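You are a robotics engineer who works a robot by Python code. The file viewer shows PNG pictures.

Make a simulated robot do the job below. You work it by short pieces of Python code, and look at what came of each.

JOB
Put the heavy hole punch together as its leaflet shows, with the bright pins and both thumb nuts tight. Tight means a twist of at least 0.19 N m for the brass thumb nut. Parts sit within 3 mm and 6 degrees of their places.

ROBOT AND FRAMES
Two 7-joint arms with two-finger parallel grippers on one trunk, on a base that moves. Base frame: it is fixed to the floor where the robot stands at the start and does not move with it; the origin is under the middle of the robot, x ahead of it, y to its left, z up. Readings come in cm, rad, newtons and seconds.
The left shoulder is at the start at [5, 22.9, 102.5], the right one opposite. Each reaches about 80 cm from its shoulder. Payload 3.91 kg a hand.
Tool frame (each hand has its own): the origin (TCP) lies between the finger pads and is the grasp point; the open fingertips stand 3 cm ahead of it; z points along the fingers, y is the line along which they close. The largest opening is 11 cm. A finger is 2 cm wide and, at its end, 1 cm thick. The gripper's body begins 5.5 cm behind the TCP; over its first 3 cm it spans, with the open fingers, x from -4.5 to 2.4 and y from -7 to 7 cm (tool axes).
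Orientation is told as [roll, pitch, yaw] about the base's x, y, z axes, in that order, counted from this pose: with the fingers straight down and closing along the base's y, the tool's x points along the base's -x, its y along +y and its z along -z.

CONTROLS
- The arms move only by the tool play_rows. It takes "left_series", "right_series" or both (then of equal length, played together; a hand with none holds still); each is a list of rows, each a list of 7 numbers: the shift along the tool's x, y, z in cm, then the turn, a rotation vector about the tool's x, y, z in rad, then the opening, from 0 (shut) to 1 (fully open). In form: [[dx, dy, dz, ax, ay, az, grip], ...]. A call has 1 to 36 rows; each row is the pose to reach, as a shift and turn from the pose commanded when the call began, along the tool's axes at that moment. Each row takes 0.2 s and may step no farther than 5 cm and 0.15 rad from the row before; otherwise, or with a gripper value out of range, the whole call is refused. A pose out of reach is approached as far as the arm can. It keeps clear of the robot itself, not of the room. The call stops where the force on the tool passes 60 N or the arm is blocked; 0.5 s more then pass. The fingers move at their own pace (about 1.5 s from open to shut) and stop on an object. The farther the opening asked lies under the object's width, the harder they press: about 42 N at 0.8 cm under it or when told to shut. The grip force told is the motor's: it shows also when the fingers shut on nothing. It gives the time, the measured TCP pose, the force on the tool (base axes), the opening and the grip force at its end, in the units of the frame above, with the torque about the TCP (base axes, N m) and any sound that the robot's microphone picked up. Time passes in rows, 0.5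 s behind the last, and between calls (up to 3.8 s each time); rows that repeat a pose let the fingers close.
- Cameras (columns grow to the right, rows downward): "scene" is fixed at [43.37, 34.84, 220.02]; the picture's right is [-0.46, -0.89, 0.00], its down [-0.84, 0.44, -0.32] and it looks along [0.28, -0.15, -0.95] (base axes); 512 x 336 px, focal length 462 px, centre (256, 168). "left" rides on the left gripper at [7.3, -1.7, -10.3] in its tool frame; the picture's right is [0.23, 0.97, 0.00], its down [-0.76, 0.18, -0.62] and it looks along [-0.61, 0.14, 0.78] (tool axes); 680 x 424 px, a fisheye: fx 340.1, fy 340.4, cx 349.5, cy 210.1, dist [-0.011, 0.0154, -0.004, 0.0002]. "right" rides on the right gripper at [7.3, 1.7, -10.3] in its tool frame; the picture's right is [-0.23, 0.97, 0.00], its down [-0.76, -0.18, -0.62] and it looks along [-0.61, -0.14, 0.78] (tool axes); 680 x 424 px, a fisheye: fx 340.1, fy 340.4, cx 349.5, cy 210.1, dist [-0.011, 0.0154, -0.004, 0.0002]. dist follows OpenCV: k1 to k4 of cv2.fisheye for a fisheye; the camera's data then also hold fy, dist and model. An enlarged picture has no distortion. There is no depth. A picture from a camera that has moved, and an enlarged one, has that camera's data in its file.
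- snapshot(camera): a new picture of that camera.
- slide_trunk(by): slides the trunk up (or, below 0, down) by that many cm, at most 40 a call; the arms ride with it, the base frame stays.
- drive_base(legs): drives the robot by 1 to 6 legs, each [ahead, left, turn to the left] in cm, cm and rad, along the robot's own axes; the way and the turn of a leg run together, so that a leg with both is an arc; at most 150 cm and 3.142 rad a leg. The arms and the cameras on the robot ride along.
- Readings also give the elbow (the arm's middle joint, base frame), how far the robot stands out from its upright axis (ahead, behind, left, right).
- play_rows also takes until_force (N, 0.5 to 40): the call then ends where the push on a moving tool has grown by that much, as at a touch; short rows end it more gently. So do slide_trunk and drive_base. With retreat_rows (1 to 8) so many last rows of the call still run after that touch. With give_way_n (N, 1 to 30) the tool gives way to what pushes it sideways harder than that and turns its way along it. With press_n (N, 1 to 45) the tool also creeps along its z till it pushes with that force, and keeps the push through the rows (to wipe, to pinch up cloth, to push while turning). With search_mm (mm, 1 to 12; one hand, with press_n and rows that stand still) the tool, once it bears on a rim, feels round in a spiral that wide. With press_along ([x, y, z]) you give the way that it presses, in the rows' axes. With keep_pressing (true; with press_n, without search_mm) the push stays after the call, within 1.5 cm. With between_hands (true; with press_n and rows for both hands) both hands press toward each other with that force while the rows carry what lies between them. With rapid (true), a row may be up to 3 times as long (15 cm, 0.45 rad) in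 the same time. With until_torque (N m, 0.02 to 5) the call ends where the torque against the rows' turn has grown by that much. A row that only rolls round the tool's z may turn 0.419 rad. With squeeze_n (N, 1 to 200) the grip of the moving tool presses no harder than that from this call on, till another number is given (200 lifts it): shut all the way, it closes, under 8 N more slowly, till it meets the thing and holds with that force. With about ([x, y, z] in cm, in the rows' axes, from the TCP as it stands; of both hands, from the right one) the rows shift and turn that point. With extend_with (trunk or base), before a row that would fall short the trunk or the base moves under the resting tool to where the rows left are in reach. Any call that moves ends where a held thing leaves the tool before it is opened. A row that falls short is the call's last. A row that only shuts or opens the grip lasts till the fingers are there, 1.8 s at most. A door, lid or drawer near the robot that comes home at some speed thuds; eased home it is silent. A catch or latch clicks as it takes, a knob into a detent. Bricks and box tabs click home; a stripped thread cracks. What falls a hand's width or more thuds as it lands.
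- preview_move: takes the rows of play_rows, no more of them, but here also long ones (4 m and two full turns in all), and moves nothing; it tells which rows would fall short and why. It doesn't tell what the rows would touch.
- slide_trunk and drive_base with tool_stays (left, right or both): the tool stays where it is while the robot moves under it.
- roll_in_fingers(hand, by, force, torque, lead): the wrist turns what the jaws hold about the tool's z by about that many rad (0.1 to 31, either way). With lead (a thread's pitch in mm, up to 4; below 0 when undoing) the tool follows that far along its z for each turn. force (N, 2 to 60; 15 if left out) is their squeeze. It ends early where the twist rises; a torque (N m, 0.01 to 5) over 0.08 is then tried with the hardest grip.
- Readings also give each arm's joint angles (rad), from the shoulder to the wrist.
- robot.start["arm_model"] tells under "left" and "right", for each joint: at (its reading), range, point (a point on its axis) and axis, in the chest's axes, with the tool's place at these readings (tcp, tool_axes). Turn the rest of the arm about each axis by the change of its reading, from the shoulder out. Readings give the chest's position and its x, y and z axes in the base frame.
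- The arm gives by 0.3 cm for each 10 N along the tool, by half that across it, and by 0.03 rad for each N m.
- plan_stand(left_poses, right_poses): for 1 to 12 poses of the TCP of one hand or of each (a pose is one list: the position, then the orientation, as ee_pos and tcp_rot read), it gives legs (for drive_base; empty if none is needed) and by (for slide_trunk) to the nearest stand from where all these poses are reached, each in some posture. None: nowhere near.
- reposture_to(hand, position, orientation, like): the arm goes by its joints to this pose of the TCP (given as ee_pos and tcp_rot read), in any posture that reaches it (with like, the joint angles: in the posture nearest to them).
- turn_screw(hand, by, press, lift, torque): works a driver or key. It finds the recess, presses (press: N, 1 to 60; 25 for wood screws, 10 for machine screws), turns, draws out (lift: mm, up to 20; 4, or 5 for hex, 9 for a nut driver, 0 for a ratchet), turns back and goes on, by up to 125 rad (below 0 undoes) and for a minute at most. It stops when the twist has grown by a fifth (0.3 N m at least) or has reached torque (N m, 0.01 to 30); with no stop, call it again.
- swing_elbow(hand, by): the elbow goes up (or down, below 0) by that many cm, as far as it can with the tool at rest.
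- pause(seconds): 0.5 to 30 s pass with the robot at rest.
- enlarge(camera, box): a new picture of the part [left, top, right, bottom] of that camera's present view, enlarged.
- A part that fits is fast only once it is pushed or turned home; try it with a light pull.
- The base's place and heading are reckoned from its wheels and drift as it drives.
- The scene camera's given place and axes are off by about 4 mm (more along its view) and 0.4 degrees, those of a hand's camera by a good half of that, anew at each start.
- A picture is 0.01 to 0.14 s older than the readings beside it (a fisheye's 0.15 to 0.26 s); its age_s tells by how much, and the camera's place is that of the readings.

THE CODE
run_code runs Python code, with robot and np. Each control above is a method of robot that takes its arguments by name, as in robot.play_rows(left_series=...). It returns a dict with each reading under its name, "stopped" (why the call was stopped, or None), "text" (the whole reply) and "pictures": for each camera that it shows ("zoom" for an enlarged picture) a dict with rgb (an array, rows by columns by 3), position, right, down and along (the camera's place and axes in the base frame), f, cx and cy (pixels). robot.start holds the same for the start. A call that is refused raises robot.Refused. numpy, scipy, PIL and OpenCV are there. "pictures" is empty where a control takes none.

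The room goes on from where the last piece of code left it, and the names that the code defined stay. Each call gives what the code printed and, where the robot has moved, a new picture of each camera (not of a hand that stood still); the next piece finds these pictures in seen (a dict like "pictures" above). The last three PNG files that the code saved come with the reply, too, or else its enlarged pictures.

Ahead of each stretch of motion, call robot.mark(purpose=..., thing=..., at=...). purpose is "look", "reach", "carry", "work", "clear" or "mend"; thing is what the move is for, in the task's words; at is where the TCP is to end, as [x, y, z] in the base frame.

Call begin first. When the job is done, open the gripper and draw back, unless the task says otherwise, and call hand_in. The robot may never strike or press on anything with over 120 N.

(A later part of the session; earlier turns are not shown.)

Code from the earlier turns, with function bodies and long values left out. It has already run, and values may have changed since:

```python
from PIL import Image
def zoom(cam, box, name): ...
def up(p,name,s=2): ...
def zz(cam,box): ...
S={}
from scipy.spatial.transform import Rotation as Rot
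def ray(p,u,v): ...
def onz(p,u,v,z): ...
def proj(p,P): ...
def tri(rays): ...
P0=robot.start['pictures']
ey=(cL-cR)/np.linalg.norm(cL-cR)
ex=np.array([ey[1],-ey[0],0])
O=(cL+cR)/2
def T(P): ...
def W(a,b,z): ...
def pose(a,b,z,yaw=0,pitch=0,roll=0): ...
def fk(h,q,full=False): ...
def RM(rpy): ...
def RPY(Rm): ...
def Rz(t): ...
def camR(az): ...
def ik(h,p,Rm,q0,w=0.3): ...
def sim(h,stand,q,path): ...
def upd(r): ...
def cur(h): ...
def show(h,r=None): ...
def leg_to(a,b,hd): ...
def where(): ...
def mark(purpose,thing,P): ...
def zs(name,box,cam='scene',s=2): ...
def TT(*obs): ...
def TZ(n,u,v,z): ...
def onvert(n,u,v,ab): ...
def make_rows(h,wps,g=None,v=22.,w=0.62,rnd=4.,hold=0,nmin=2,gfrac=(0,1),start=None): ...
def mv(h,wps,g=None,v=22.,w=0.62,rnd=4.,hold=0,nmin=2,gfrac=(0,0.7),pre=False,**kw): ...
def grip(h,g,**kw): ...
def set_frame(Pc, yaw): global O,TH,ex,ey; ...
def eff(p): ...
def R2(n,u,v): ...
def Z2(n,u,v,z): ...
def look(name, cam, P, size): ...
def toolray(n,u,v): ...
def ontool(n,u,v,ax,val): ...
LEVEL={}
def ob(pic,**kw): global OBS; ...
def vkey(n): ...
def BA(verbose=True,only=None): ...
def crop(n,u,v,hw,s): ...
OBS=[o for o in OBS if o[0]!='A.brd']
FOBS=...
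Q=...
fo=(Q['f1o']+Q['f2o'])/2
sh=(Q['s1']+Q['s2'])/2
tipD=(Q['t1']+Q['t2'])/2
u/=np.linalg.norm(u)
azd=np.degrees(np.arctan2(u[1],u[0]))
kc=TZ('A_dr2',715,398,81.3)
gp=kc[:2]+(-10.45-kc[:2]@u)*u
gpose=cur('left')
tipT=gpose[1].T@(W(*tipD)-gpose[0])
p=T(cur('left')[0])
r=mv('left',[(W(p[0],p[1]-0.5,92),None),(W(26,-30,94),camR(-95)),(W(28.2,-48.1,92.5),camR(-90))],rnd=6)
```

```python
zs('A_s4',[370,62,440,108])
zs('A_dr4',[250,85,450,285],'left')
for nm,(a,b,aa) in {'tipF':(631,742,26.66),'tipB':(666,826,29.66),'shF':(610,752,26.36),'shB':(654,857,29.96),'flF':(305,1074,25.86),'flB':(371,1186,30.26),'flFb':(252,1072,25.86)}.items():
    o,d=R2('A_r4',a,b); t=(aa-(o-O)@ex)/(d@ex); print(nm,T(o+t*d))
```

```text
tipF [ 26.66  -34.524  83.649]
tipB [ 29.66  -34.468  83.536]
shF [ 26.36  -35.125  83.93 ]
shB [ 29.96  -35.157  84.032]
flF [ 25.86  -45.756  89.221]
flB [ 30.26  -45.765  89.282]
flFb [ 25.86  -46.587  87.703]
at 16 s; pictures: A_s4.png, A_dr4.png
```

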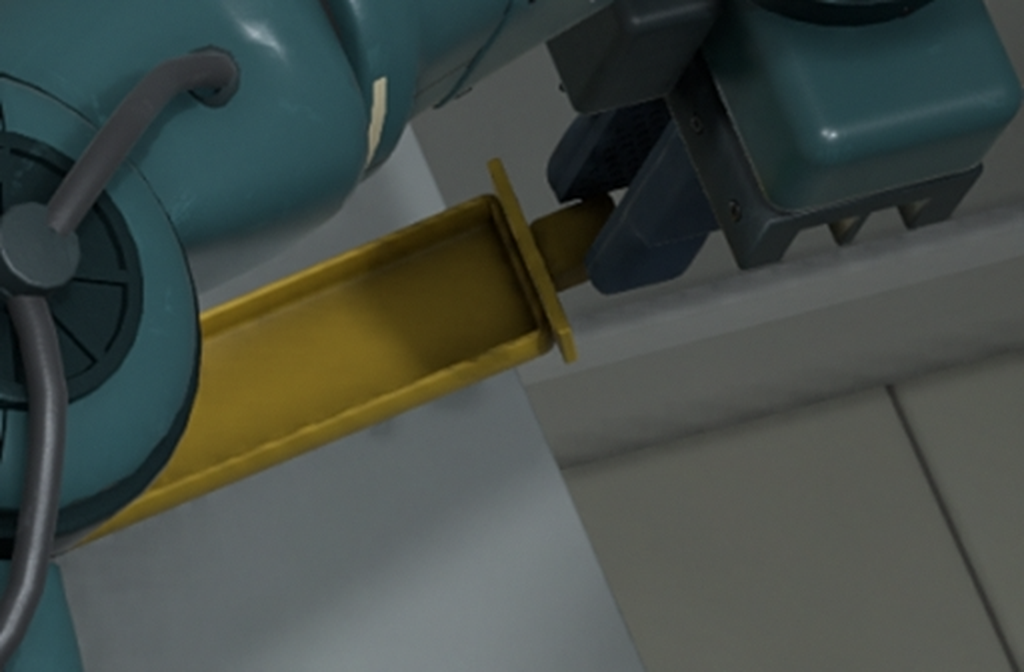

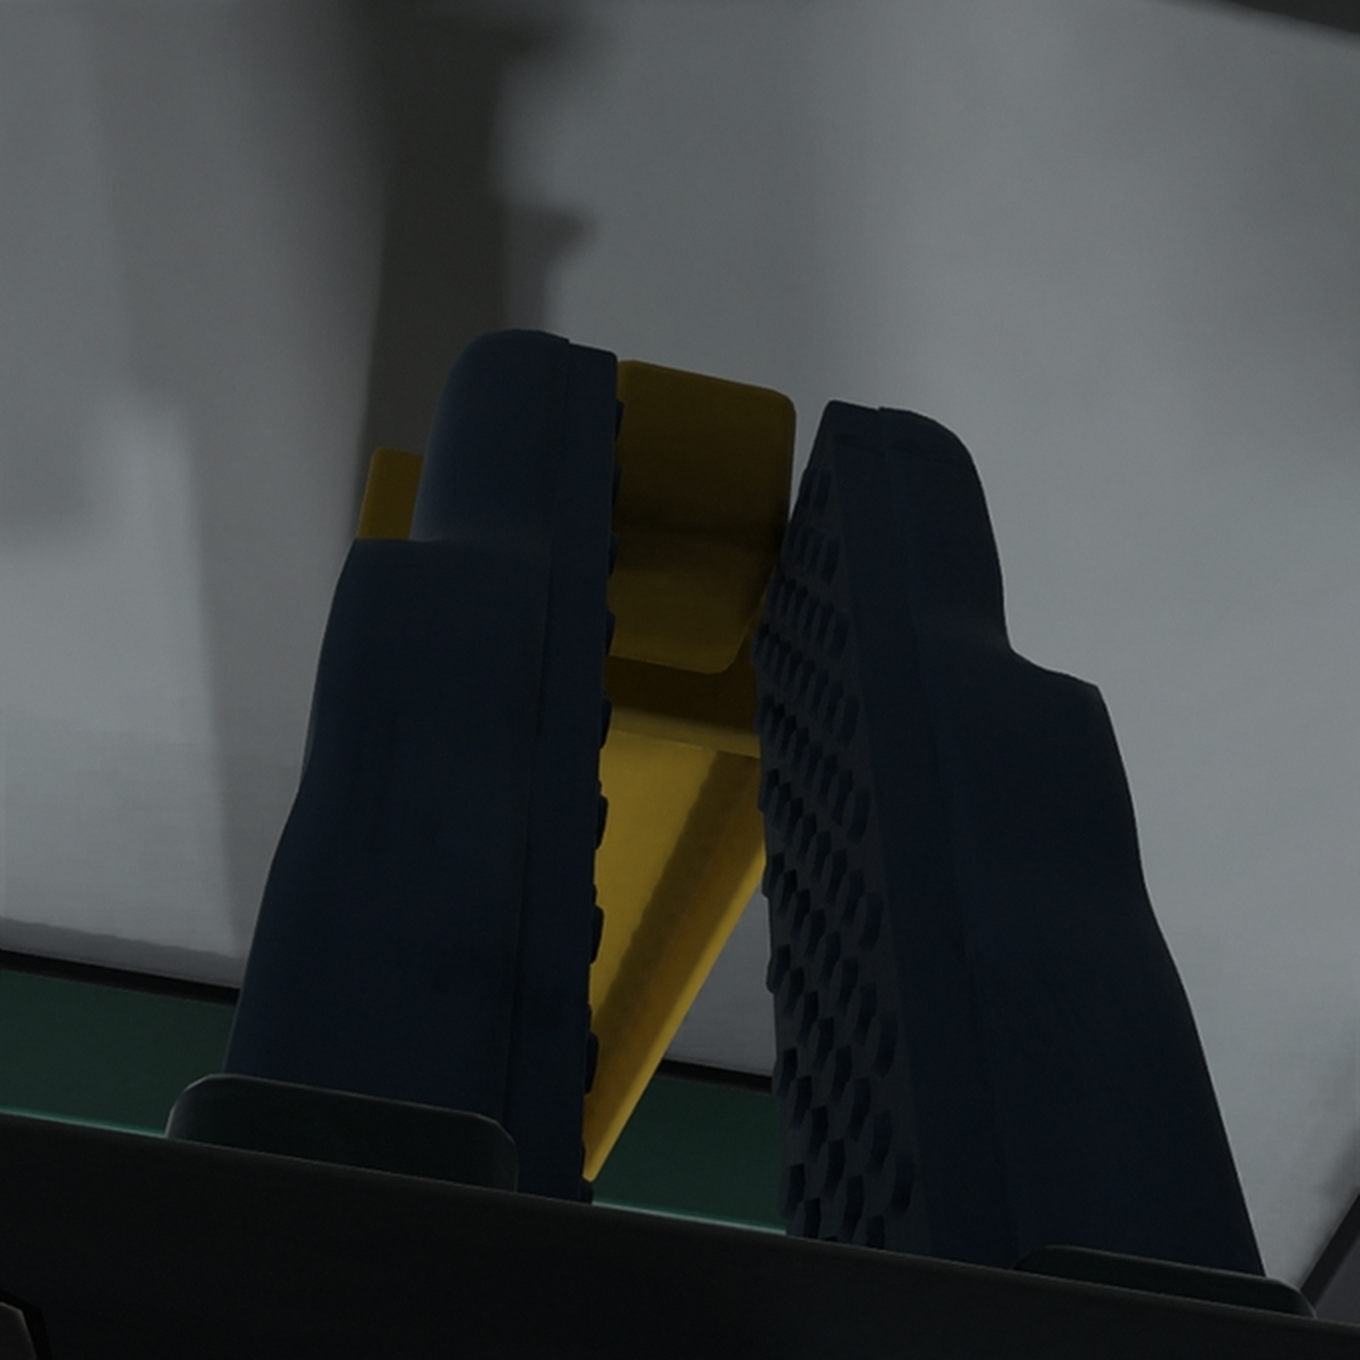

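```python
for n,pts in {'A_dr2':[(447,317),(400,640),(286,1155),(991,435),(1040,650),(1190,1290)],'A_dr3':[(616,353),(601,800),(579,1200),(829,401),(878,800),(935,1250)],'A_dr4':[(617,353),(602,800),(580,1200),(829,401),(878,800)]}.items():
    print(n,[ontool(n,a,b,0,0.95).round(2) for a,b in pts])
print(ontool('A_dr4',592,1181,1,1.8),ontool('A_dr4',766,848,1,1.8),ontool('A_dr4',375,448,1,-2.2),ontool('A_dr4',797,400,1,0.7),ontool('A_dr4',727,675,1,0.7))
print(ontool('A_dr3',805,450,1,0.7),ontool('A_dr3',742,762,1,0.7))
print(r['text'])
```

```text
A_dr2 [array([ 0.95, -1.82,  2.92]), array([ 0.95, -1.71, -0.78]), array([ 0.95, -1.75, -4.25]), array([0.95, 1.75, 2.9 ]), array([0.95, 1.74, 0.34]), array([ 0.95,  1.74, -4.2 ])]
A_dr3 [array([ 0.95, -0.72,  2.75]), array([ 0.95, -0.66, -1.83]), array([ 0.95, -0.65, -4.22]), array([0.95, 0.63, 2.72]), array([ 0.95,  0.65, -1.42]), array([ 0.95,  0.68, -4.18])]
A_dr4 [array([ 0.95, -0.76,  2.89]), array([ 0.95, -0.69, -1.84]), array([ 0.95, -0.69, -4.33]), array([0.95, 0.64, 2.86]), array([ 0.95,  0.66, -1.43])]
[-13.653   1.8     9.588] [-4.886  1.8    5.782] [-0.461 -2.2    3.62 ] [0.157 0.7   4.471] [-2.002  0.7    4.041]
[0.231 0.7   3.452] [-1.587  0.7    2.346]
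time_s: 16.2
left_ee_pos: [84.97, -44.78, 92.5]
left_tcp_rot: [-0.002, 0.006, 1.33]
left_ft_force: [0.4, 1.0, 0.9]
left_wrist_torque: [-0.04, -0.02, 0.02]
left_width: 1.25
left_gripper_force: 42.8
left_joint angles: [1.656, 0.271, -1.874, 1.03, -1.353, 1.37, -0.339]
left_elbow: [80.17, -15.62, 116.8]
right_ee_pos: [57.04, -47.84, 122.0]
right_tcp_rot: [0.0, -0.001, -0.75]
right_ft_force: [-0.5, -0.4, 0.4]
right_wrist_torque: [-0.03, -0.01, -0.03]
right_width: 11.03
right_gripper_force: 0.1
right_joint angles: [2.004, 0.466, -1.293, 1.581, -1.138, 2.011, -1.873]
right_elbow: [33.06, -59.81, 127.66]
left joints allow a turn about the tool's z of: [2.618, -3.316]
trunk travel left (down, up): [-37.0, 13.3]
robot x, y, heading: [34.36, -13.21, -0.747]
stands out: [66.3, 29.5, 36.5, 41.9]
chest position: [34.29, -12.97, 114.93]
chest axes: [[0.733, -0.6802, 0.0], [0.6802, 0.733, 0.0], [0.0, 0.0, 1.0]]
at 16 s; pictures: none, as the robot has not moved
```

```python
MNT={}
for c in ('left','right'):
    p=P0[c]; tp,Rt=np.array(robot.start[c+'_ee_pos']),RM(robot.start[c+'_tcp_rot'])
    Rc=Rot.from_matrix(np.array([p['right'],p['down'],p['along']]).T).as_matrix(); MNT[c]=(Rt.T@(p['position']-tp),Rt.T@Rc); print(MNT[c])
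def tool_of(p,c):
    Rc=Rot.from_matrix(np.array([p['right'],p['down'],p['along']]).T).as_matrix(); Rt=Rc@MNT[c][1].T
    return p['position']-Rt@MNT[c][0],Rt
for n,p in S.items():
    if 'cam' in p:
        t2=tool_of(p,p['cam']); print(n,(T(t2[0])-T(p['tool'][0])).round(2),np.degrees(Rot.from_matrix(t2[1]@p['tool'][1].T).as_rotvec()).round(2)); p['tool']=t2
def zs(name,box,cam='scene',s=2):
    p=zz(cam,box)
    if cam!='scene': p['tool']=tool_of(p,cam); p['cam']=cam
    S[name]=p; up(p,name+'.png',s); return p
rr=robot.snapshot(camera='left'); print(rr['text'])
ob('A_l4',scr1=(1070,762),scr2=(1242,793),BRb=(362,729)); ob('A_r4',scr1=(252,393),scr2=(133,154),BRb=(696,941),holeR=(787,681),holeL=(1140,438),BR=(753,974),tip=(928,458),studR=(965,829),studL=(1197,683))
LEVEL['table'].append('A.BRb')
BA(only=['A.hole','A.seam','A.B'])
print('sh',TT(('A_dr4',592,1181),('A_r4',610,752)),'tip',TT(('A_dr4',592,1181),('A_r4',631,742)),'flF',TT(('A_s4',560,329),('A_r4',305,1074)),'flB',TT(('A_s4',490,160),('A_r4',371,1186)))
```

```text
(array([  7.212,  -1.642, -10.322]), array([[ 0.228, -0.762, -0.606],
       [ 0.974,  0.178,  0.142],
       [-0.001, -0.623,  0.782]]))
(array([  7.421,   1.76 , -10.236]), array([[-0.228, -0.759, -0.61 ],
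       [ 0.974, -0.178, -0.142],
       [-0.   , -0.626,  0.78 ]]))
A_rbase [-0.14 -0.12  0.05] [0.15 0.29 0.16]
A_lbase [0.04 0.22 0.04] [-0.13 -0.07  0.13]
A_lhead [0.04 0.22 0.04] [-0.13 -0.07  0.13]
A_slot [-0.14 -0.12  0.05] [0.15 0.29 0.16]
A_dr1 [ 0.26 -0.22  0.01] [ 0.04  0.06 -0.08]
A_head2 [ 0.26 -0.22  0.01] [ 0.04  0.06 -0.08]
A_fing35 [ 0.26 -0.22  0.01] [ 0.04  0.06 -0.08]
0_left [0. 0. 0.] [ 0.  0. -0.]
0_right [0. 0. 0.] [ 0. -0.  0.]
A_dr2 [ 0.21 -0.15  0.03] [ 0.12 -0.05 -0.03]
A_head3 [ 0.21 -0.15  0.03] [ 0.12 -0.05 -0.03]
A_rf [-0.02 -0.09 -0.05] [0.15 0.18 0.09]
A_dr3 [ 0.26  0.04 -0.18] [-0.06  0.02  0.07]
A_l4 [ 0.29 -0.08  0.15] [ 0.08 -0.01  0.06]
A_r4 [-0.02 -0.09 -0.05] [0.3  0.18 0.09]
A_dr4 [ 0.29 -0.08  0.15] [ 0.08 -0.01  0.06]
taken
cal L [-0.211 -0.021  0.516] [ 0.178 -0.337  0.069] R [ 0.193 -0.153  0.017] [-0.103 -0.355 -0.071] fing [-0.037 -0.056 -0.008] rms 0.51 view max 0.16 0.0016
levels {'baseTop': 82.97, 'table': 79.92, 'headLow': 81.26, 'headHigh': 82.63, 'lev': 81.45}
bad []
A.holeR [ 28.41 -30.62  82.97]; A.holeL [ 28.38 -22.61  82.97]; A.seamFR [ 26.5  -33.59  82.97]; A.seamBR [ 30.33 -33.58  82.98]; A.seamFL [ 26.47 -19.63  82.97]; A.seamBL [ 30.33 -19.62  82.97]; A.BR [ 36.44 -33.59  82.97]; A.BL [ 36.37 -19.59  82.97]; A.BRb [ 36.67 -33.48  79.91]; 
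sh (array([ 26.61 , -35.108,  83.83 ]), array([0.02, 0.02])) tip (array([ 26.663, -34.707,  83.671]), array([0.16, 0.16])) flF (array([ 26.126, -45.756,  88.987]), array([0.06, 0.06])) flB (array([ 30.408, -45.754,  89.177]), array([0.12, 0.12]))
at 16 s; pictures: none, as the robot has not moved
```

```python
for c,sg in (('left',1),('right',-1)):
    Rc=Rot.from_matrix(np.array([[0.228*sg,0.974,0],[-0.761,0.178*sg,-0.6235],[-0.607,0.142*sg,0.782]]).T).as_matrix()
    MNT[c]=(np.array([7.3,-1.7*sg,-10.3]),Rc)
def desc(t):
    p,Rm=t; x=Rm[:,0]; z=Rm[:,2]; return '%s az %.2f lean %s'%(T(p).round(2),np.degrees(np.arctan2(x@ey,x@ex)),np.degrees(np.arcsin([z@ex,z@ey])).round(2))
for n,p in S.items():
    if 'cam' in p: p['tool']=tool_of(p,p['cam']); print(n,desc(p['tool']))
for i in range(3): print(desc(tool_of(robot.snapshot(camera='left')['pictures']['left'],'left')))
print(desc(tool_of(r['pictures']['left'],'left')) if 'left' in r['pictures'] else r['pictures'].keys())
BA(only=['A.hole','A.seam','A.B'])
print('sh',TT(('A_dr4',592,1181),('A_r4',610,752)))
```

```text
A_rbase [  1.37 -57.29 122.04] az 150.70 lean [-0.06  0.03]
A_lbase [ 28.93 -23.98 123.25] az 150.76 lean [ 0.01 -0.03]
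A_lhead [ 28.93 -23.98 123.25] az 150.76 lean [ 0.01 -0.03]
A_slot [  1.37 -57.29 122.04] az 150.70 lean [-0.06  0.03]
A_dr1 [23.04  2.53 95.71] az -116.53 lean [-0.07 -0.3 ]
A_head2 [23.04  2.53 95.71] az -116.53 lean [-0.07 -0.3 ]
A_fing35 [23.04  2.53 95.71] az -116.53 lean [-0.07 -0.3 ]
0_left [-25.78  18.32 110.6 ] az -166.46 lean [-0.08  0.07]
0_right [-23.49 -24.54 109.46] az -166.49 lean [0.01 0.03]
A_dr2 [22.64  0.72 86.4 ] az -116.18 lean [0.15 0.19]
A_head3 [22.64  0.72 86.4 ] az -116.18 lean [0.15 0.19]
A_rf [  1.55 -57.39 121.91] az 150.63 lean [-0.05  0.12]
A_dr3 [22.34  0.8  83.23] az -115.63 lean [-0.22  0.23]
A_l4 [ 28.3  -47.9   92.67] az -90.26 lean [ 0.08 -0.33]
A_r4 [  1.55 -57.39 121.92] az 150.63 lean [-0.05  0.11]
A_dr4 [ 28.3  -47.9   92.67] az -90.26 lean [ 0.08 -0.33]
[ 28.3  -47.9   92.67] az -90.26 lean [ 0.08 -0.33]
[ 28.3  -47.9   92.67] az -90.26 lean [ 0.08 -0.33]
[ 28.3  -47.9   92.67] az -90.26 lean [ 0.08 -0.33]
dict_keys([])
cal L [-0.307  0.043  0.475] [ 0.188 -0.217  0.079] R [ 0.289 -0.098  0.058] [-0.103 -0.423 -0.066] fing [-0.038 -0.053 -0.009] rms 0.51 view max 0.142 0.0015
levels {'baseTop': 82.96, 'table': 79.95, 'headLow': 81.26, 'headHigh': 82.63, 'lev': 81.45}
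bad []
A.holeR [ 28.41 -30.56  82.96]; A.holeL [ 28.38 -22.56  82.96]; A.seamFR [ 26.49 -33.54  82.96]; A.seamBR [ 30.33 -33.53  82.97]; A.seamFL [ 26.47 -19.57  82.96]; A.seamBL [ 30.33 -19.56  82.96]; A.BR [ 36.44 -33.53  82.96]; A.BL [ 36.37 -19.53  82.96]; A.BRb [ 36.62 -33.45  79.95]; 
sh (array([ 26.564, -35.069,  83.859]), array([0.01, 0.01]))
at 16 s; pictures: none, as the robot has not moved
```

```python
def rot_about(pose_,P,axis,deg):
    D=Rot.from_rotvec(np.array(axis)*np.radians(deg)).as_matrix(); return P+D@(pose_[0]-P),D@pose_[1]
def rel(h,frm,to):
    # the pose, in terms of the present reading, that makes the same move as frm -> to
    p,Rm=cur(h); return p+(to[0]-frm[0]),to[1]@frm[1].T@Rm
t0=S['A_dr4']['tool']; shP=W(28.36,-35.07,83.86)
t1=rot_about(t0,shP,ex,23.4); print(desc(t1))
t1=(t1[0]+W(28.41,-34.8,82.0)-shP,t1[1])
mark('carry','chip drawer',t1[0])
r=mv('left',[rel('left',t0,t1)],v=8,w=0.35)
zs('A_r5',[505,45,595,125],'right')
zs('A_dr5',[250,85,450,285],'left')
zs('A_s5',[355,72,425,118])
```

```text
[ 28.3  -50.34  86.85] az -90.28 lean [ 0.08 23.07]
left T [ 28.12 -49.56  86.56] az -90.1 lean [ 0.08 17.64] w 1.25 gf 42.0 F [-1.6  1.1 -0.7] Tq [-0.06  0.01  0.02] q [ 1.42 -0.23 -1.85  0.15 -1.55  1.63 -0.66] elb [  8. -33. 110.] stop: None
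   > left hand out of reach, approached as far as the arm can: row 6 (row 6: the arm is stretched; short by 0.6 cm and 0.035 rad)
   > left joints allow a turn about the tool's z of: [2.269, -3.665]
at 18 s; pictures: scene, left, A_r5.png, A_dr5.png, A_s5.png
```

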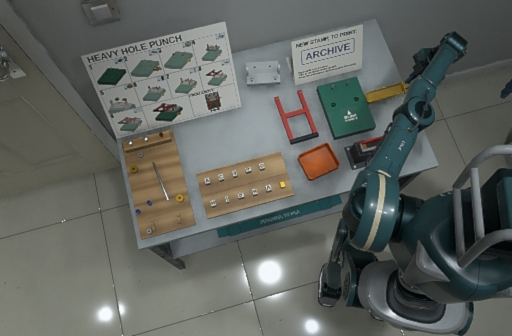

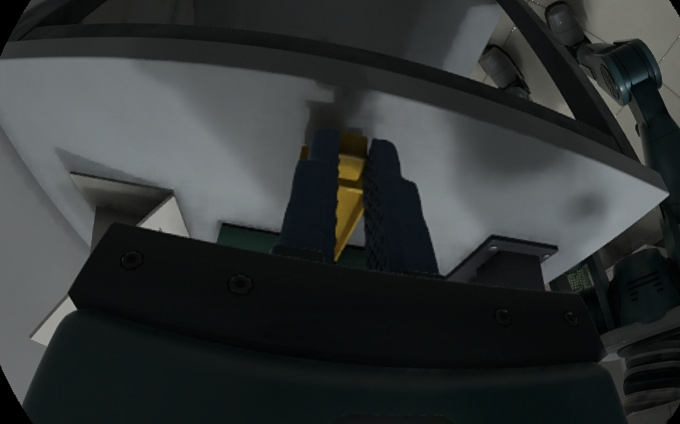

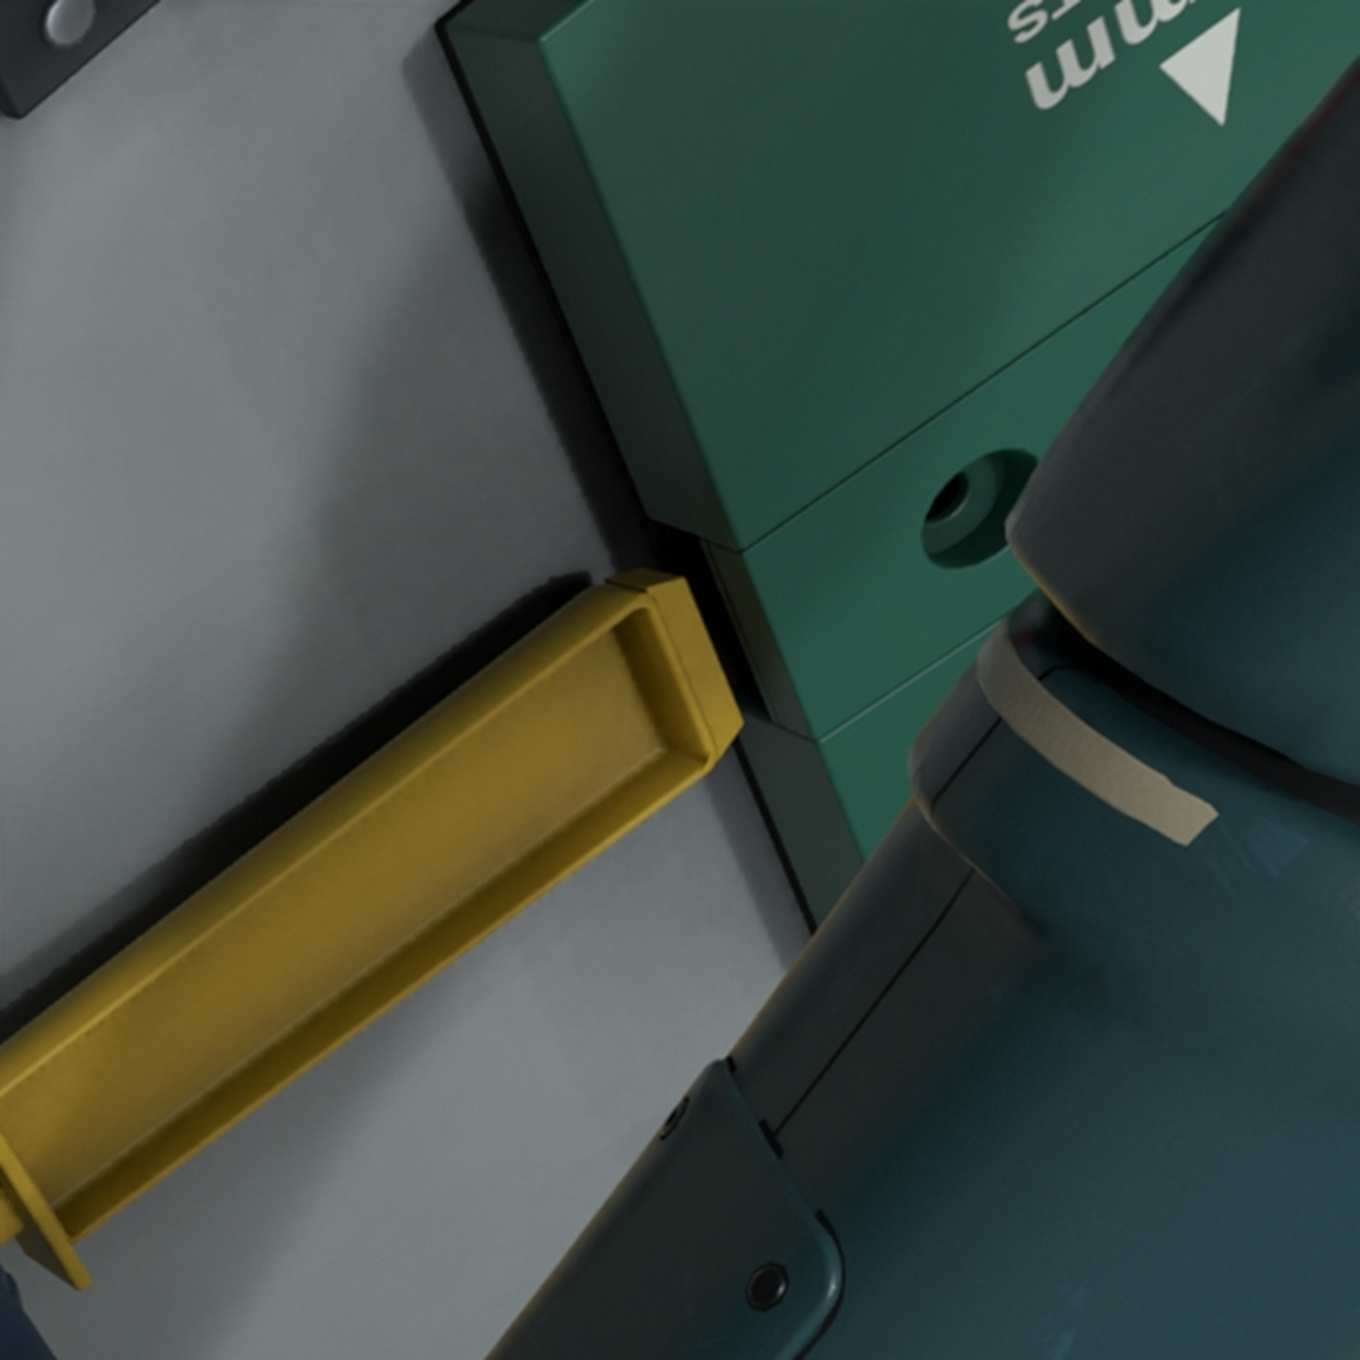

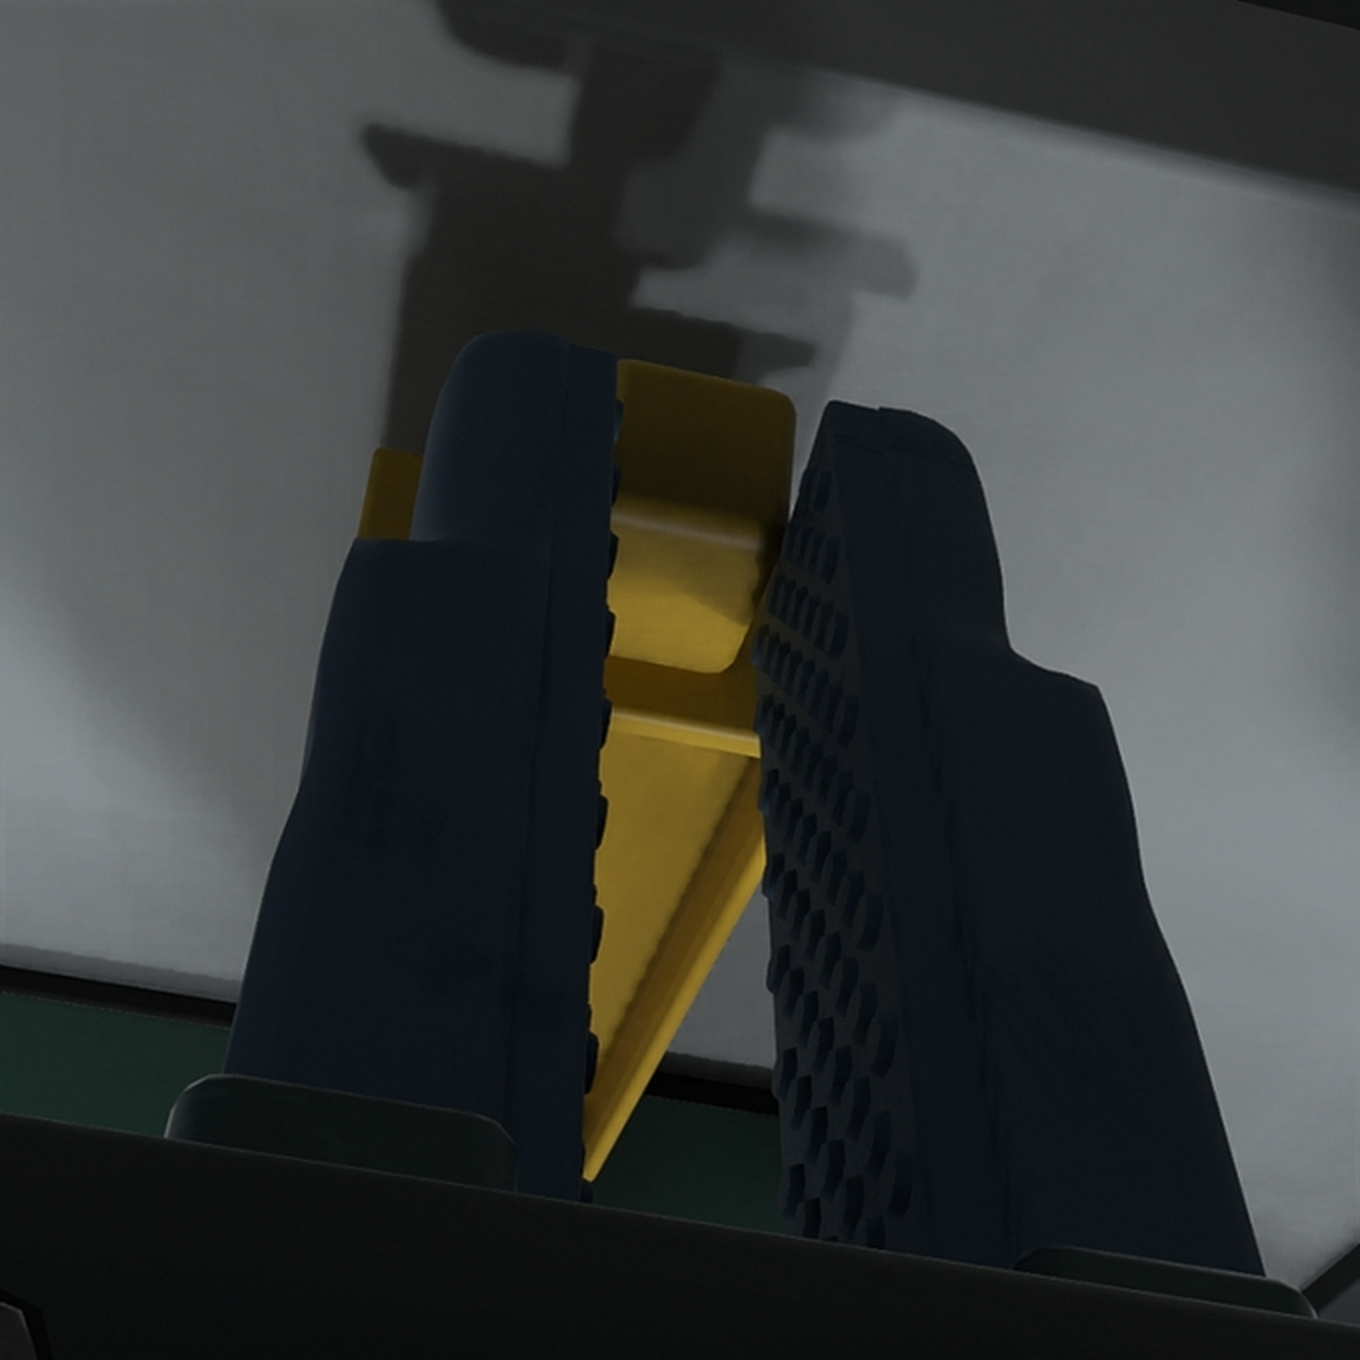

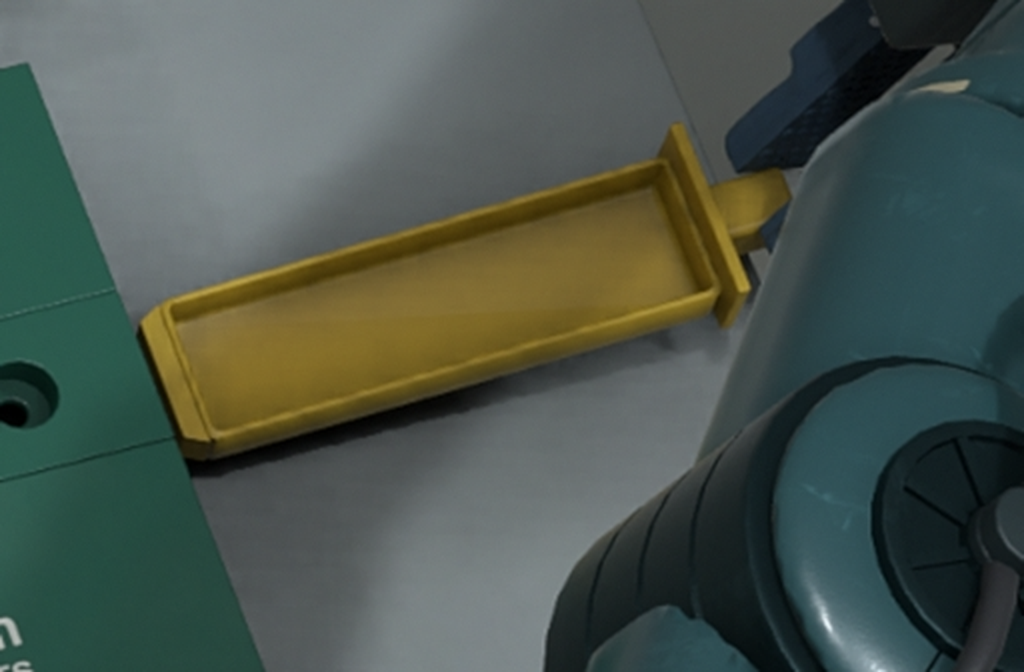

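```python
src=None
ob('A_r5',seamFR=(743,551),seamBR=(817,741),tip=(1223,127),FR=(540,43),slotT=(700,536),slotB=(648,518),slotB2=(742,703),FRb=(436,24))
print(desc(S['A_dr5']['tool']),desc(S['A_r5']['tool']))
for k,(a,b) in {'seamFR':((743,551),(173,438)),'seamBR':((817,741),(114,290)),'tipF':((684,577),(190,441)),'tipB':((745,721),(141,321)),'shF':((649,589),(213,441)),'shB':((713,765),(161,305)),'shFb':((607,580),(209,459)),'flB':((93,1282),(671,125))}.items():
    print(k,TT(('A_r5',*a),('A_s5',*b)))
print('shF L+R',TT(('A_dr5',592,1181),('A_r5',649,589)))
print('R only',TZ('A_r5',743,551,82.96),TZ('A_r5',817,741,82.96),TZ('A_r5',540,43,82.96))
sFR=TZ('A_r5',743,551,82.96)
print(onvert('A_r5',700,536,sFR),onvert('A_r5',648,518,sFR),onvert('A_r5',436,24,TZ('A_r5',540,43,82.96)))
sh=TT(('A_dr5',592,1181),('A_r5',649,589))[0]; print(onvert('A_r5',607,580,sh),[TZ('A_r5',a,b,sh[2]) for a,b in((713,765),(684,577),(745,721))])
```

```text
[ 28.26 -49.48  86.65] az -90.18 lean [ 0.09 17.91] [  1.56 -57.37 121.9 ] az 150.63 lean [-0.07  0.1 ]
seamFR (array([ 26.599, -33.468,  82.586]), array([0.18, 0.18]))
seamBR (array([ 30.479, -33.461,  82.566]), array([0.18, 0.18]))
tipF (array([ 26.706, -34.063,  81.977]), array([0.21, 0.21]))
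tipB (array([ 29.813, -34.017,  81.931]), array([0.15, 0.15]))
shF (array([ 26.533, -34.548,  81.99 ]), array([0.18, 0.18]))
shB (array([ 30.136, -34.627,  81.919]), array([0.2, 0.2]))
shFb (array([ 26.514, -34.68 ,  81.036]), array([0.18, 0.18]))
flB (array([ 30.433, -46.52 ,  84.054]), array([0.23, 0.23]))
shF L+R (array([ 26.526, -34.685,  82.366]), array([0.02, 0.02]))
R only [ 26.569 -33.623  82.96 ] [ 30.413 -33.63   82.96 ] [ 17.557 -33.661  82.96 ]
(np.float64(81.82457448176618), 0.014379182204441485) (np.float64(80.39172557020319), 0.034278245650554935) (np.float64(80.04553620343746), 0.028809197092021496)
(np.float64(81.26453132953462), 0.10056752029144837) [array([ 30.06 , -34.807,  82.366]), array([ 26.702, -34.221,  82.366]), array([ 29.686, -34.191,  82.366])]
at 18 s; pictures: none, as the robot has not moved
```

```python
print(robot.preview_move(left_series=[[0,0,0,0,0,0,0]])['text'])
def D3(a,b,z): return a*ex+b*ey+np.array([0,0,z])
def by(h,a,b,z): p,Rm=cur(h); return (p+D3(a,b,z),Rm)
mv('left',[by('left',0.22,0.4,-0.7)],pre=True)
mv('left',[by('left',0.22,0.4,-0.7),by('left',0.22,2.0,-0.7)],v=2,rnd=0.1,pre=True)
```

```text
every row is in reach
2 every row is in reach
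8 every row is in reach
at 18 s; pictures: scene
```

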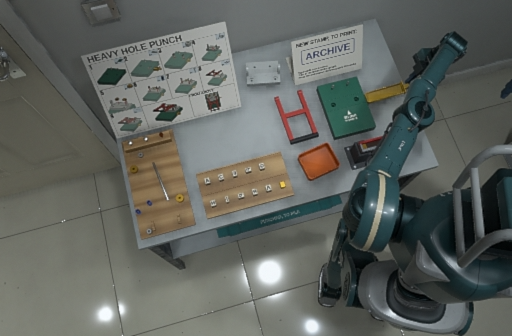

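```python
mark('carry','chip drawer',W(28.4,-47.5,85.9))
r=mv('left',[by('left',0.22,0.45,-0.7)],v=2,until_force=3)
zs('A_r6',[535,55,585,105],'right')
zs('A_s6',[355,72,425,118])
zs('A_dr6',[250,85,450,285],'left',1)
```

```text
left T [ 28.33 -49.16  85.88] az -90.0 lean [ 0.06 17.64] w 1.25 gf 42.2 F [-0.3  0.2  0. ] Tq [-0.02  0.01 -0.03] q [ 1.4  -0.2  -1.77  0.21 -1.63  1.62 -0.64] elb [  9. -32. 110.] stop: None
   > left joints allow a turn about the tool's z of: [2.269, -3.665]
at 19 s; pictures: scene, left, A_r6.png, A_s6.png, A_dr6.png
```

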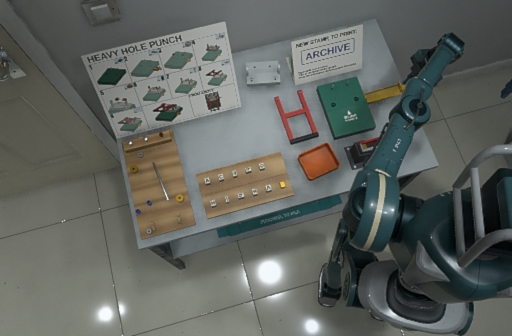

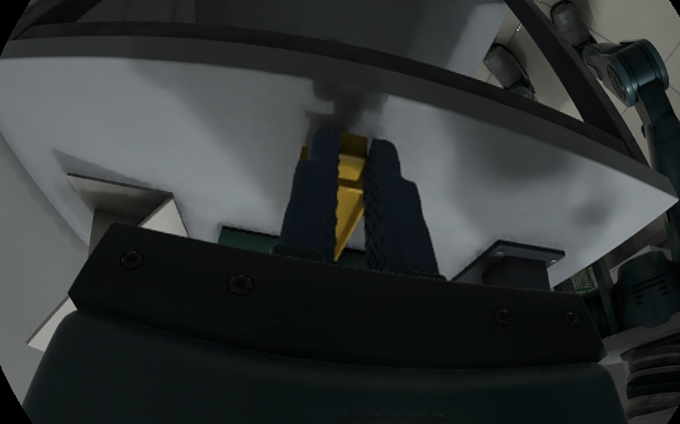

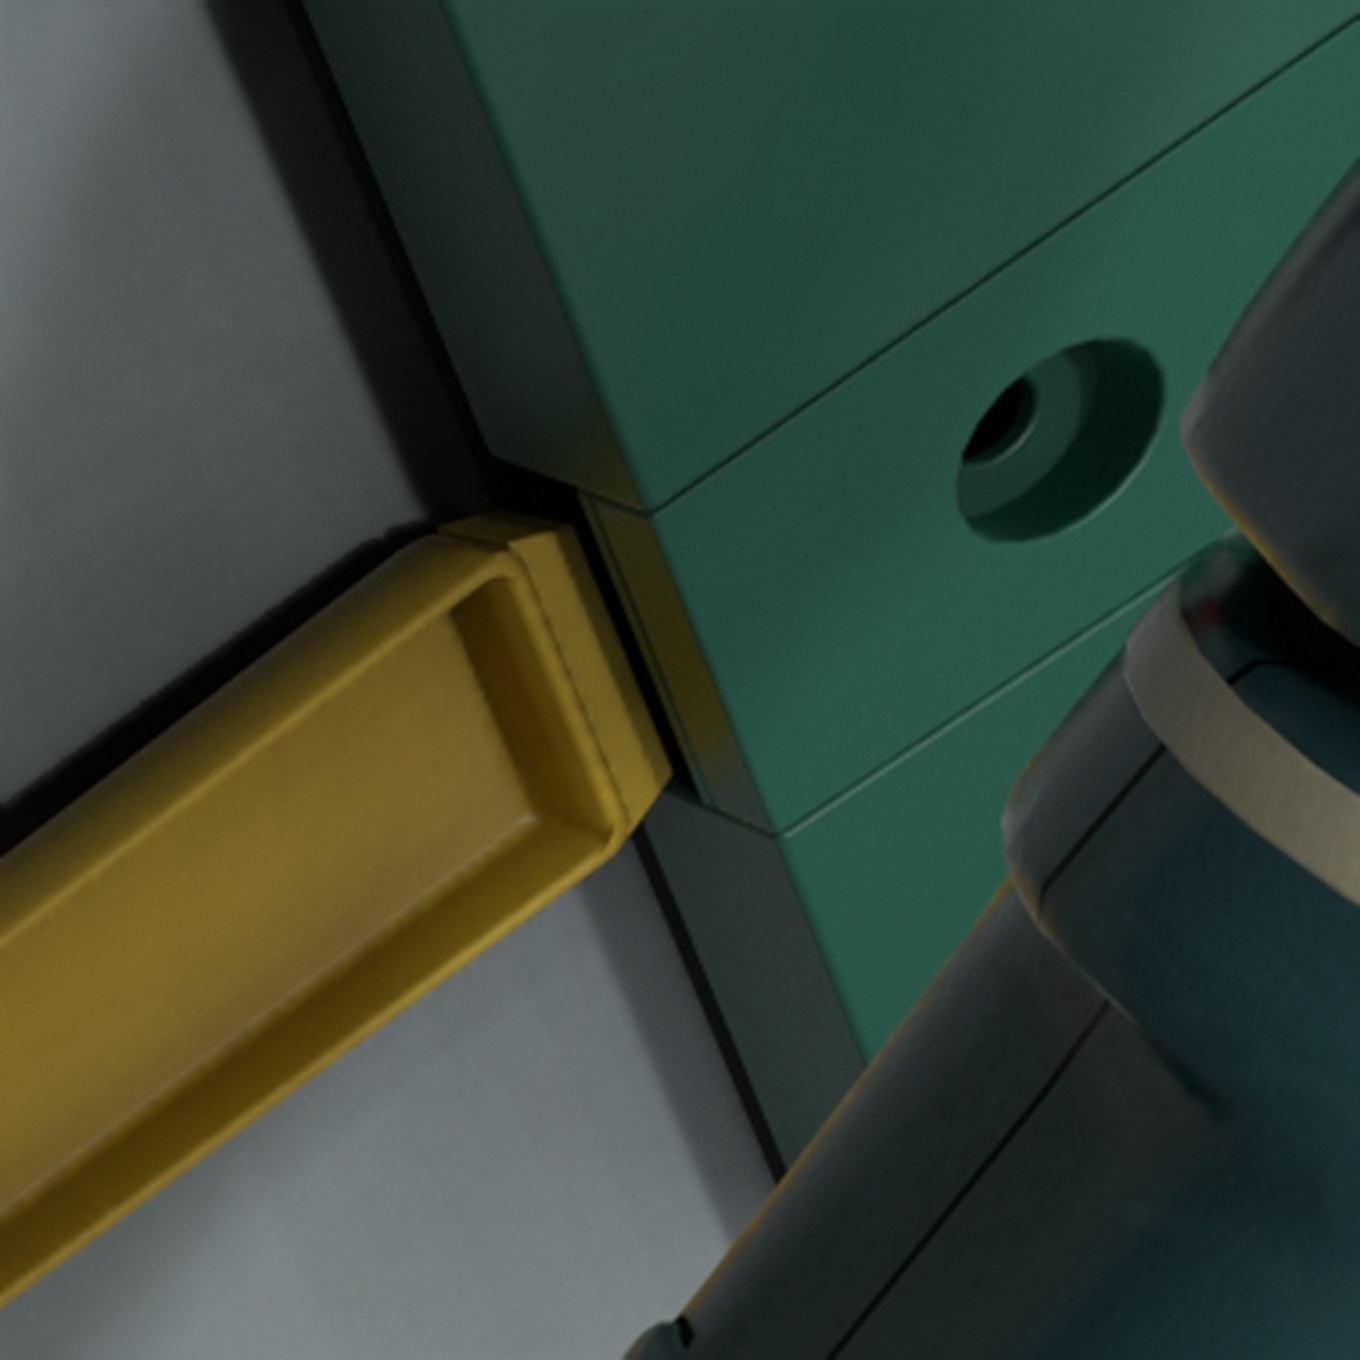

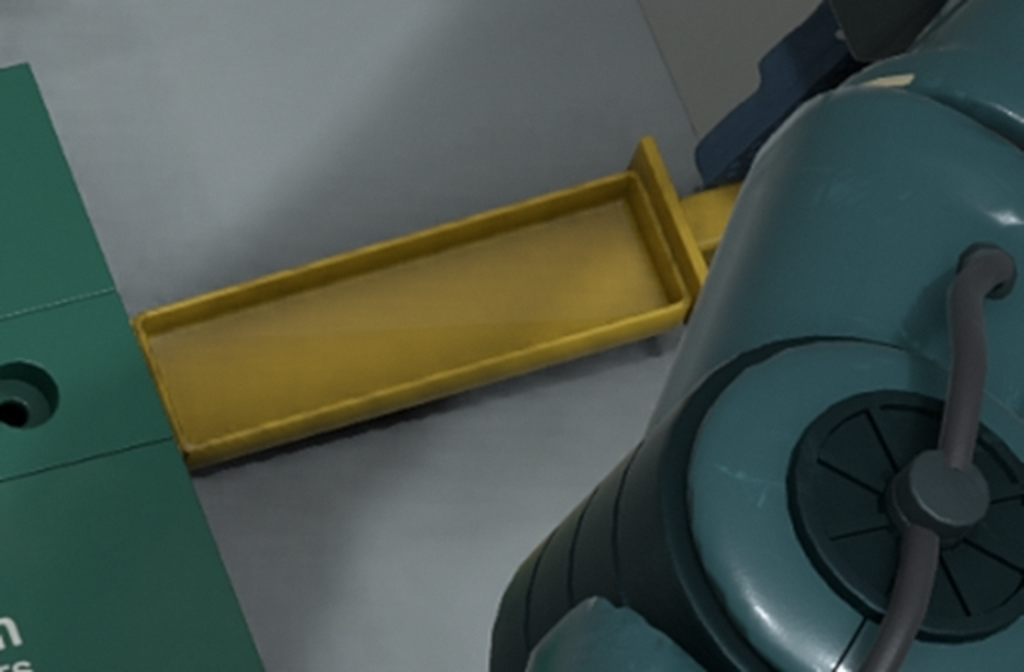

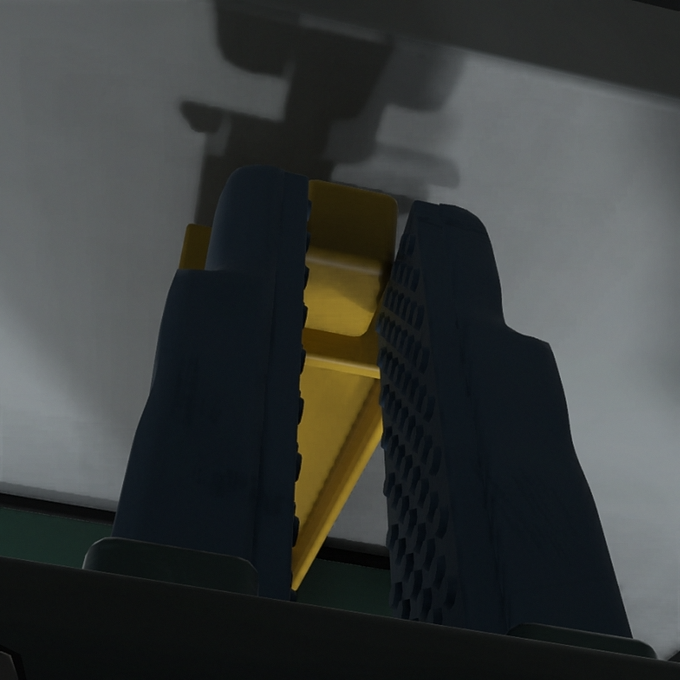

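```python
print(TT(('A_dr6',592,1181),('A_r6',510,545)),TZ('A_r6',651,515,82.96),TZ('A_r6',779,837,82.96))
t0=cur('left'); nose=t0[0]+D3(0,14.9,-4.7)
def lev(deg,db):
    p,Rm=rot_about(t0,nose,ex,deg); return (p+D3(0,db,0),Rm)
wps=[lev(0.5,0.9),lev(5.4,4.0),lev(5.4,6.0)]
mv('left',wps,v=2.5,rnd=0.3,pre=True)
mark('work','chip drawer',W(28.4,-37.5,84.8))
r=mv('left',wps,v=2.5,rnd=0.3,until_force=4)
zs('A_r7',[505,45,595,125],'right')
zs('A_dr7',[250,85,450,285],'left',1)
```

```text
(array([ 26.759, -34.243,  81.665]), array([0.03, 0.03])) [ 26.615 -33.636  82.96 ] [ 30.459 -33.626  82.96 ]
14 every row is in reach
left T [ 28.46 -48.6   85.82] az -90.4 lean [-0.06 17.81] w 1.25 gf 42.3 F [ 0.4 -1.3 -0.6] Tq [-0.15  0.09  0.  ] q [ 1.41 -0.14 -1.77  0.31 -1.63  1.63 -0.6 ] elb [ 10. -31. 110.] stop: stopped in row 4 (left hand): the force on the tool changed by as much as was asked; the commanded pose now lies on the row's line, as far along as the tool got
   > left joints allow a turn about the tool's z of: [2.443, -3.665]
   > stopped in row 4 (left hand): the force on the tool changed by as much as was asked; the commanded pose now lies on the row's line, as far along as the tool got
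at 20 s; pictures: scene, left, A_r7.png, A_dr7.png
```

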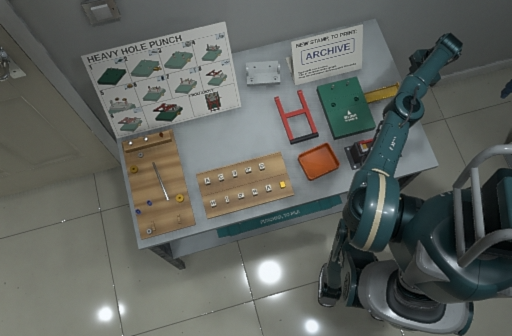

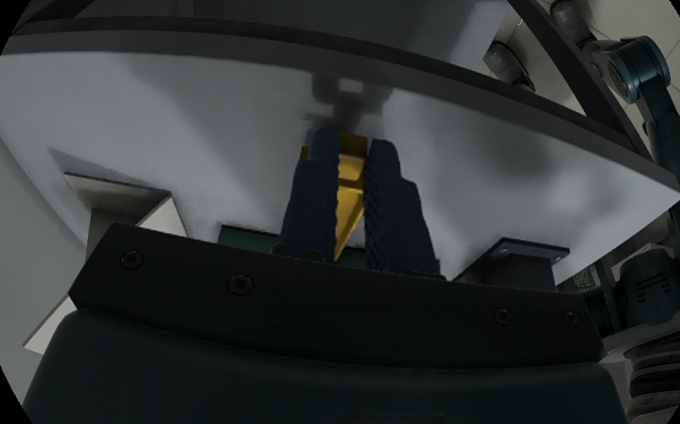

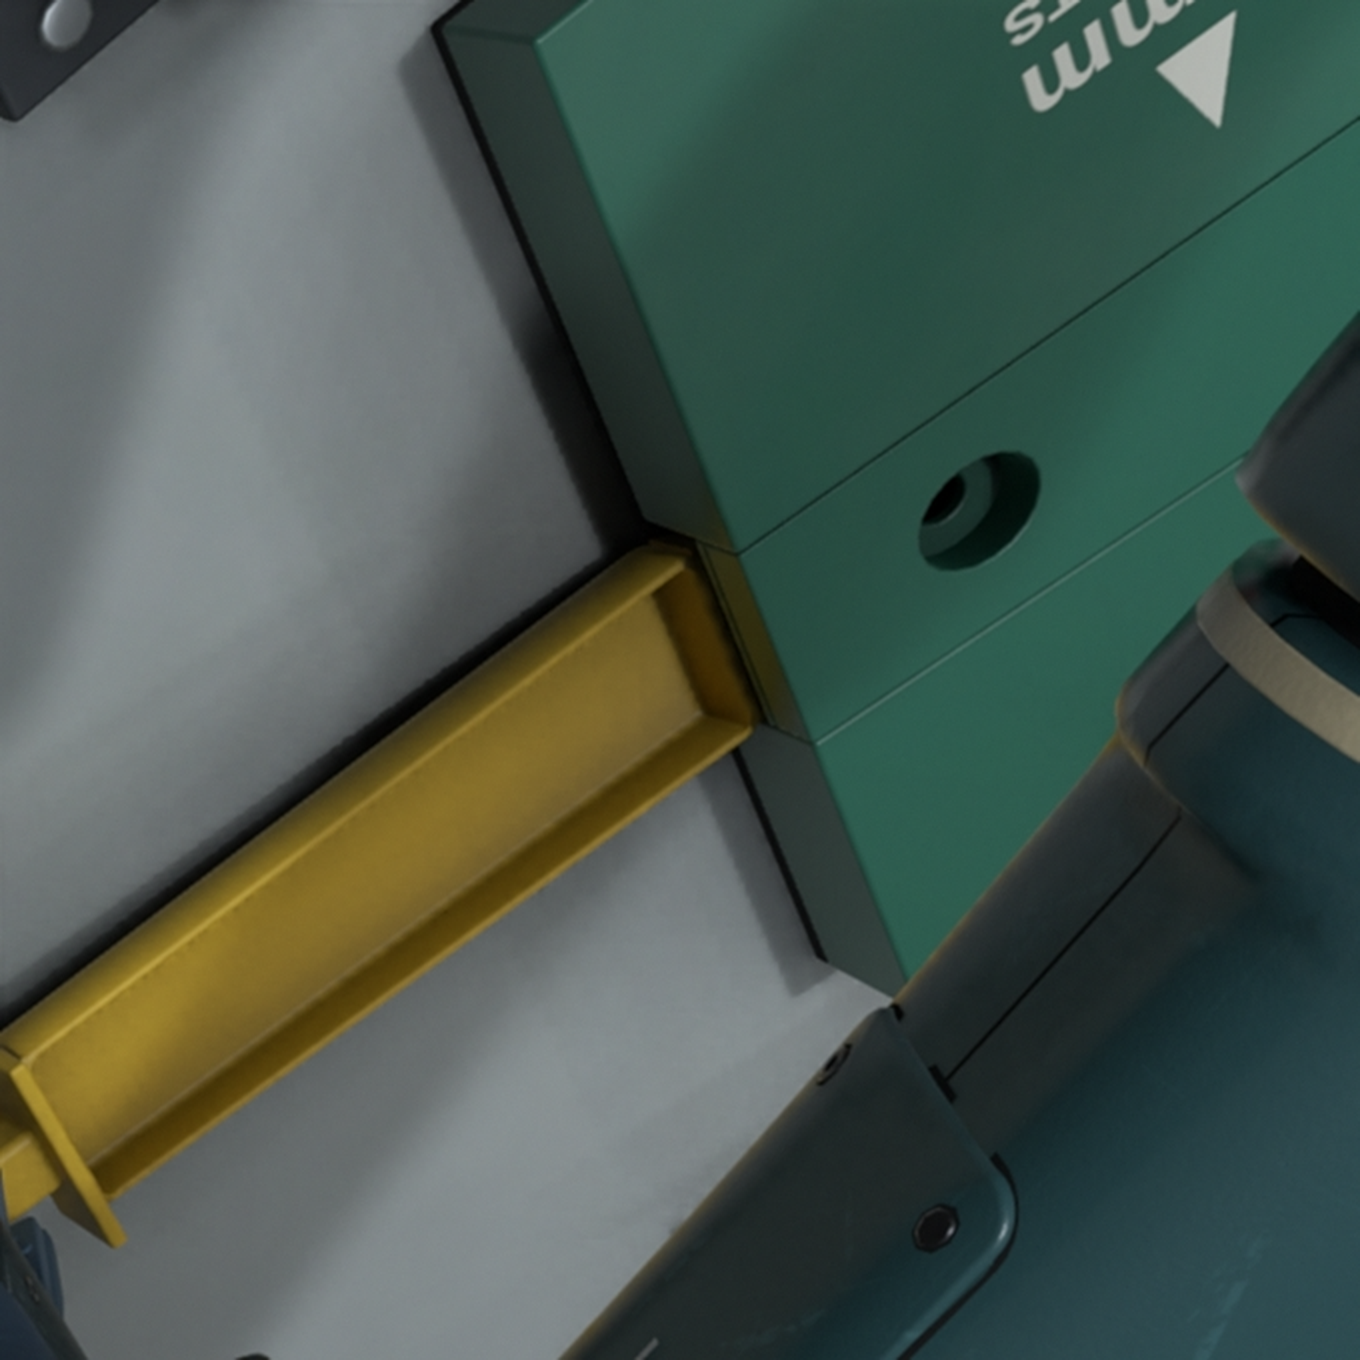

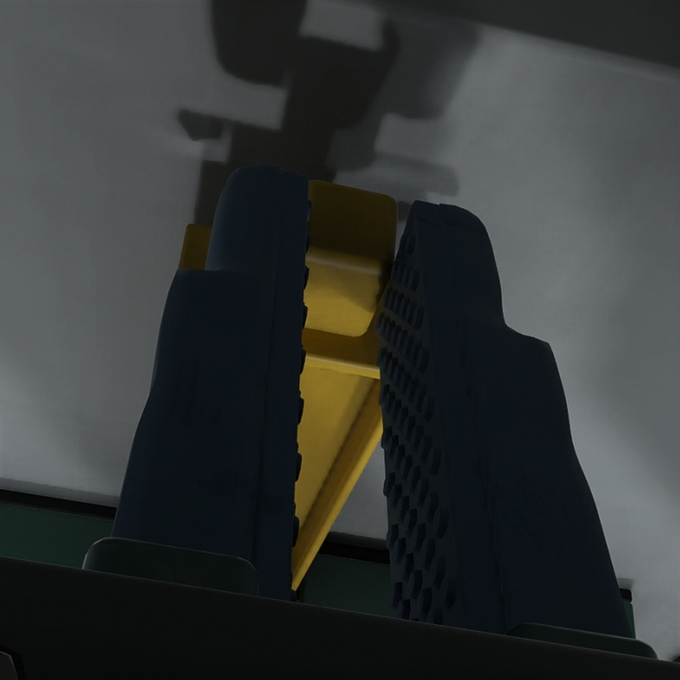

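```python
def bright(name,g=0.55):
    a=S[name]['rgb']; Image.fromarray(np.clip(255*(a/255.)**g,0,255).astype(np.uint8)).resize((a.shape[1]*2,a.shape[0]*2),Image.LANCZOS).save(name+'.png')
zs('A_r8',[548,62,580,94],'right'); bright('A_r8')
zs('A_dr8',[320,230,360,270],'left'); bright('A_dr8')
```

```text
at 20 s; pictures: A_r8.png, A_dr8.png
```

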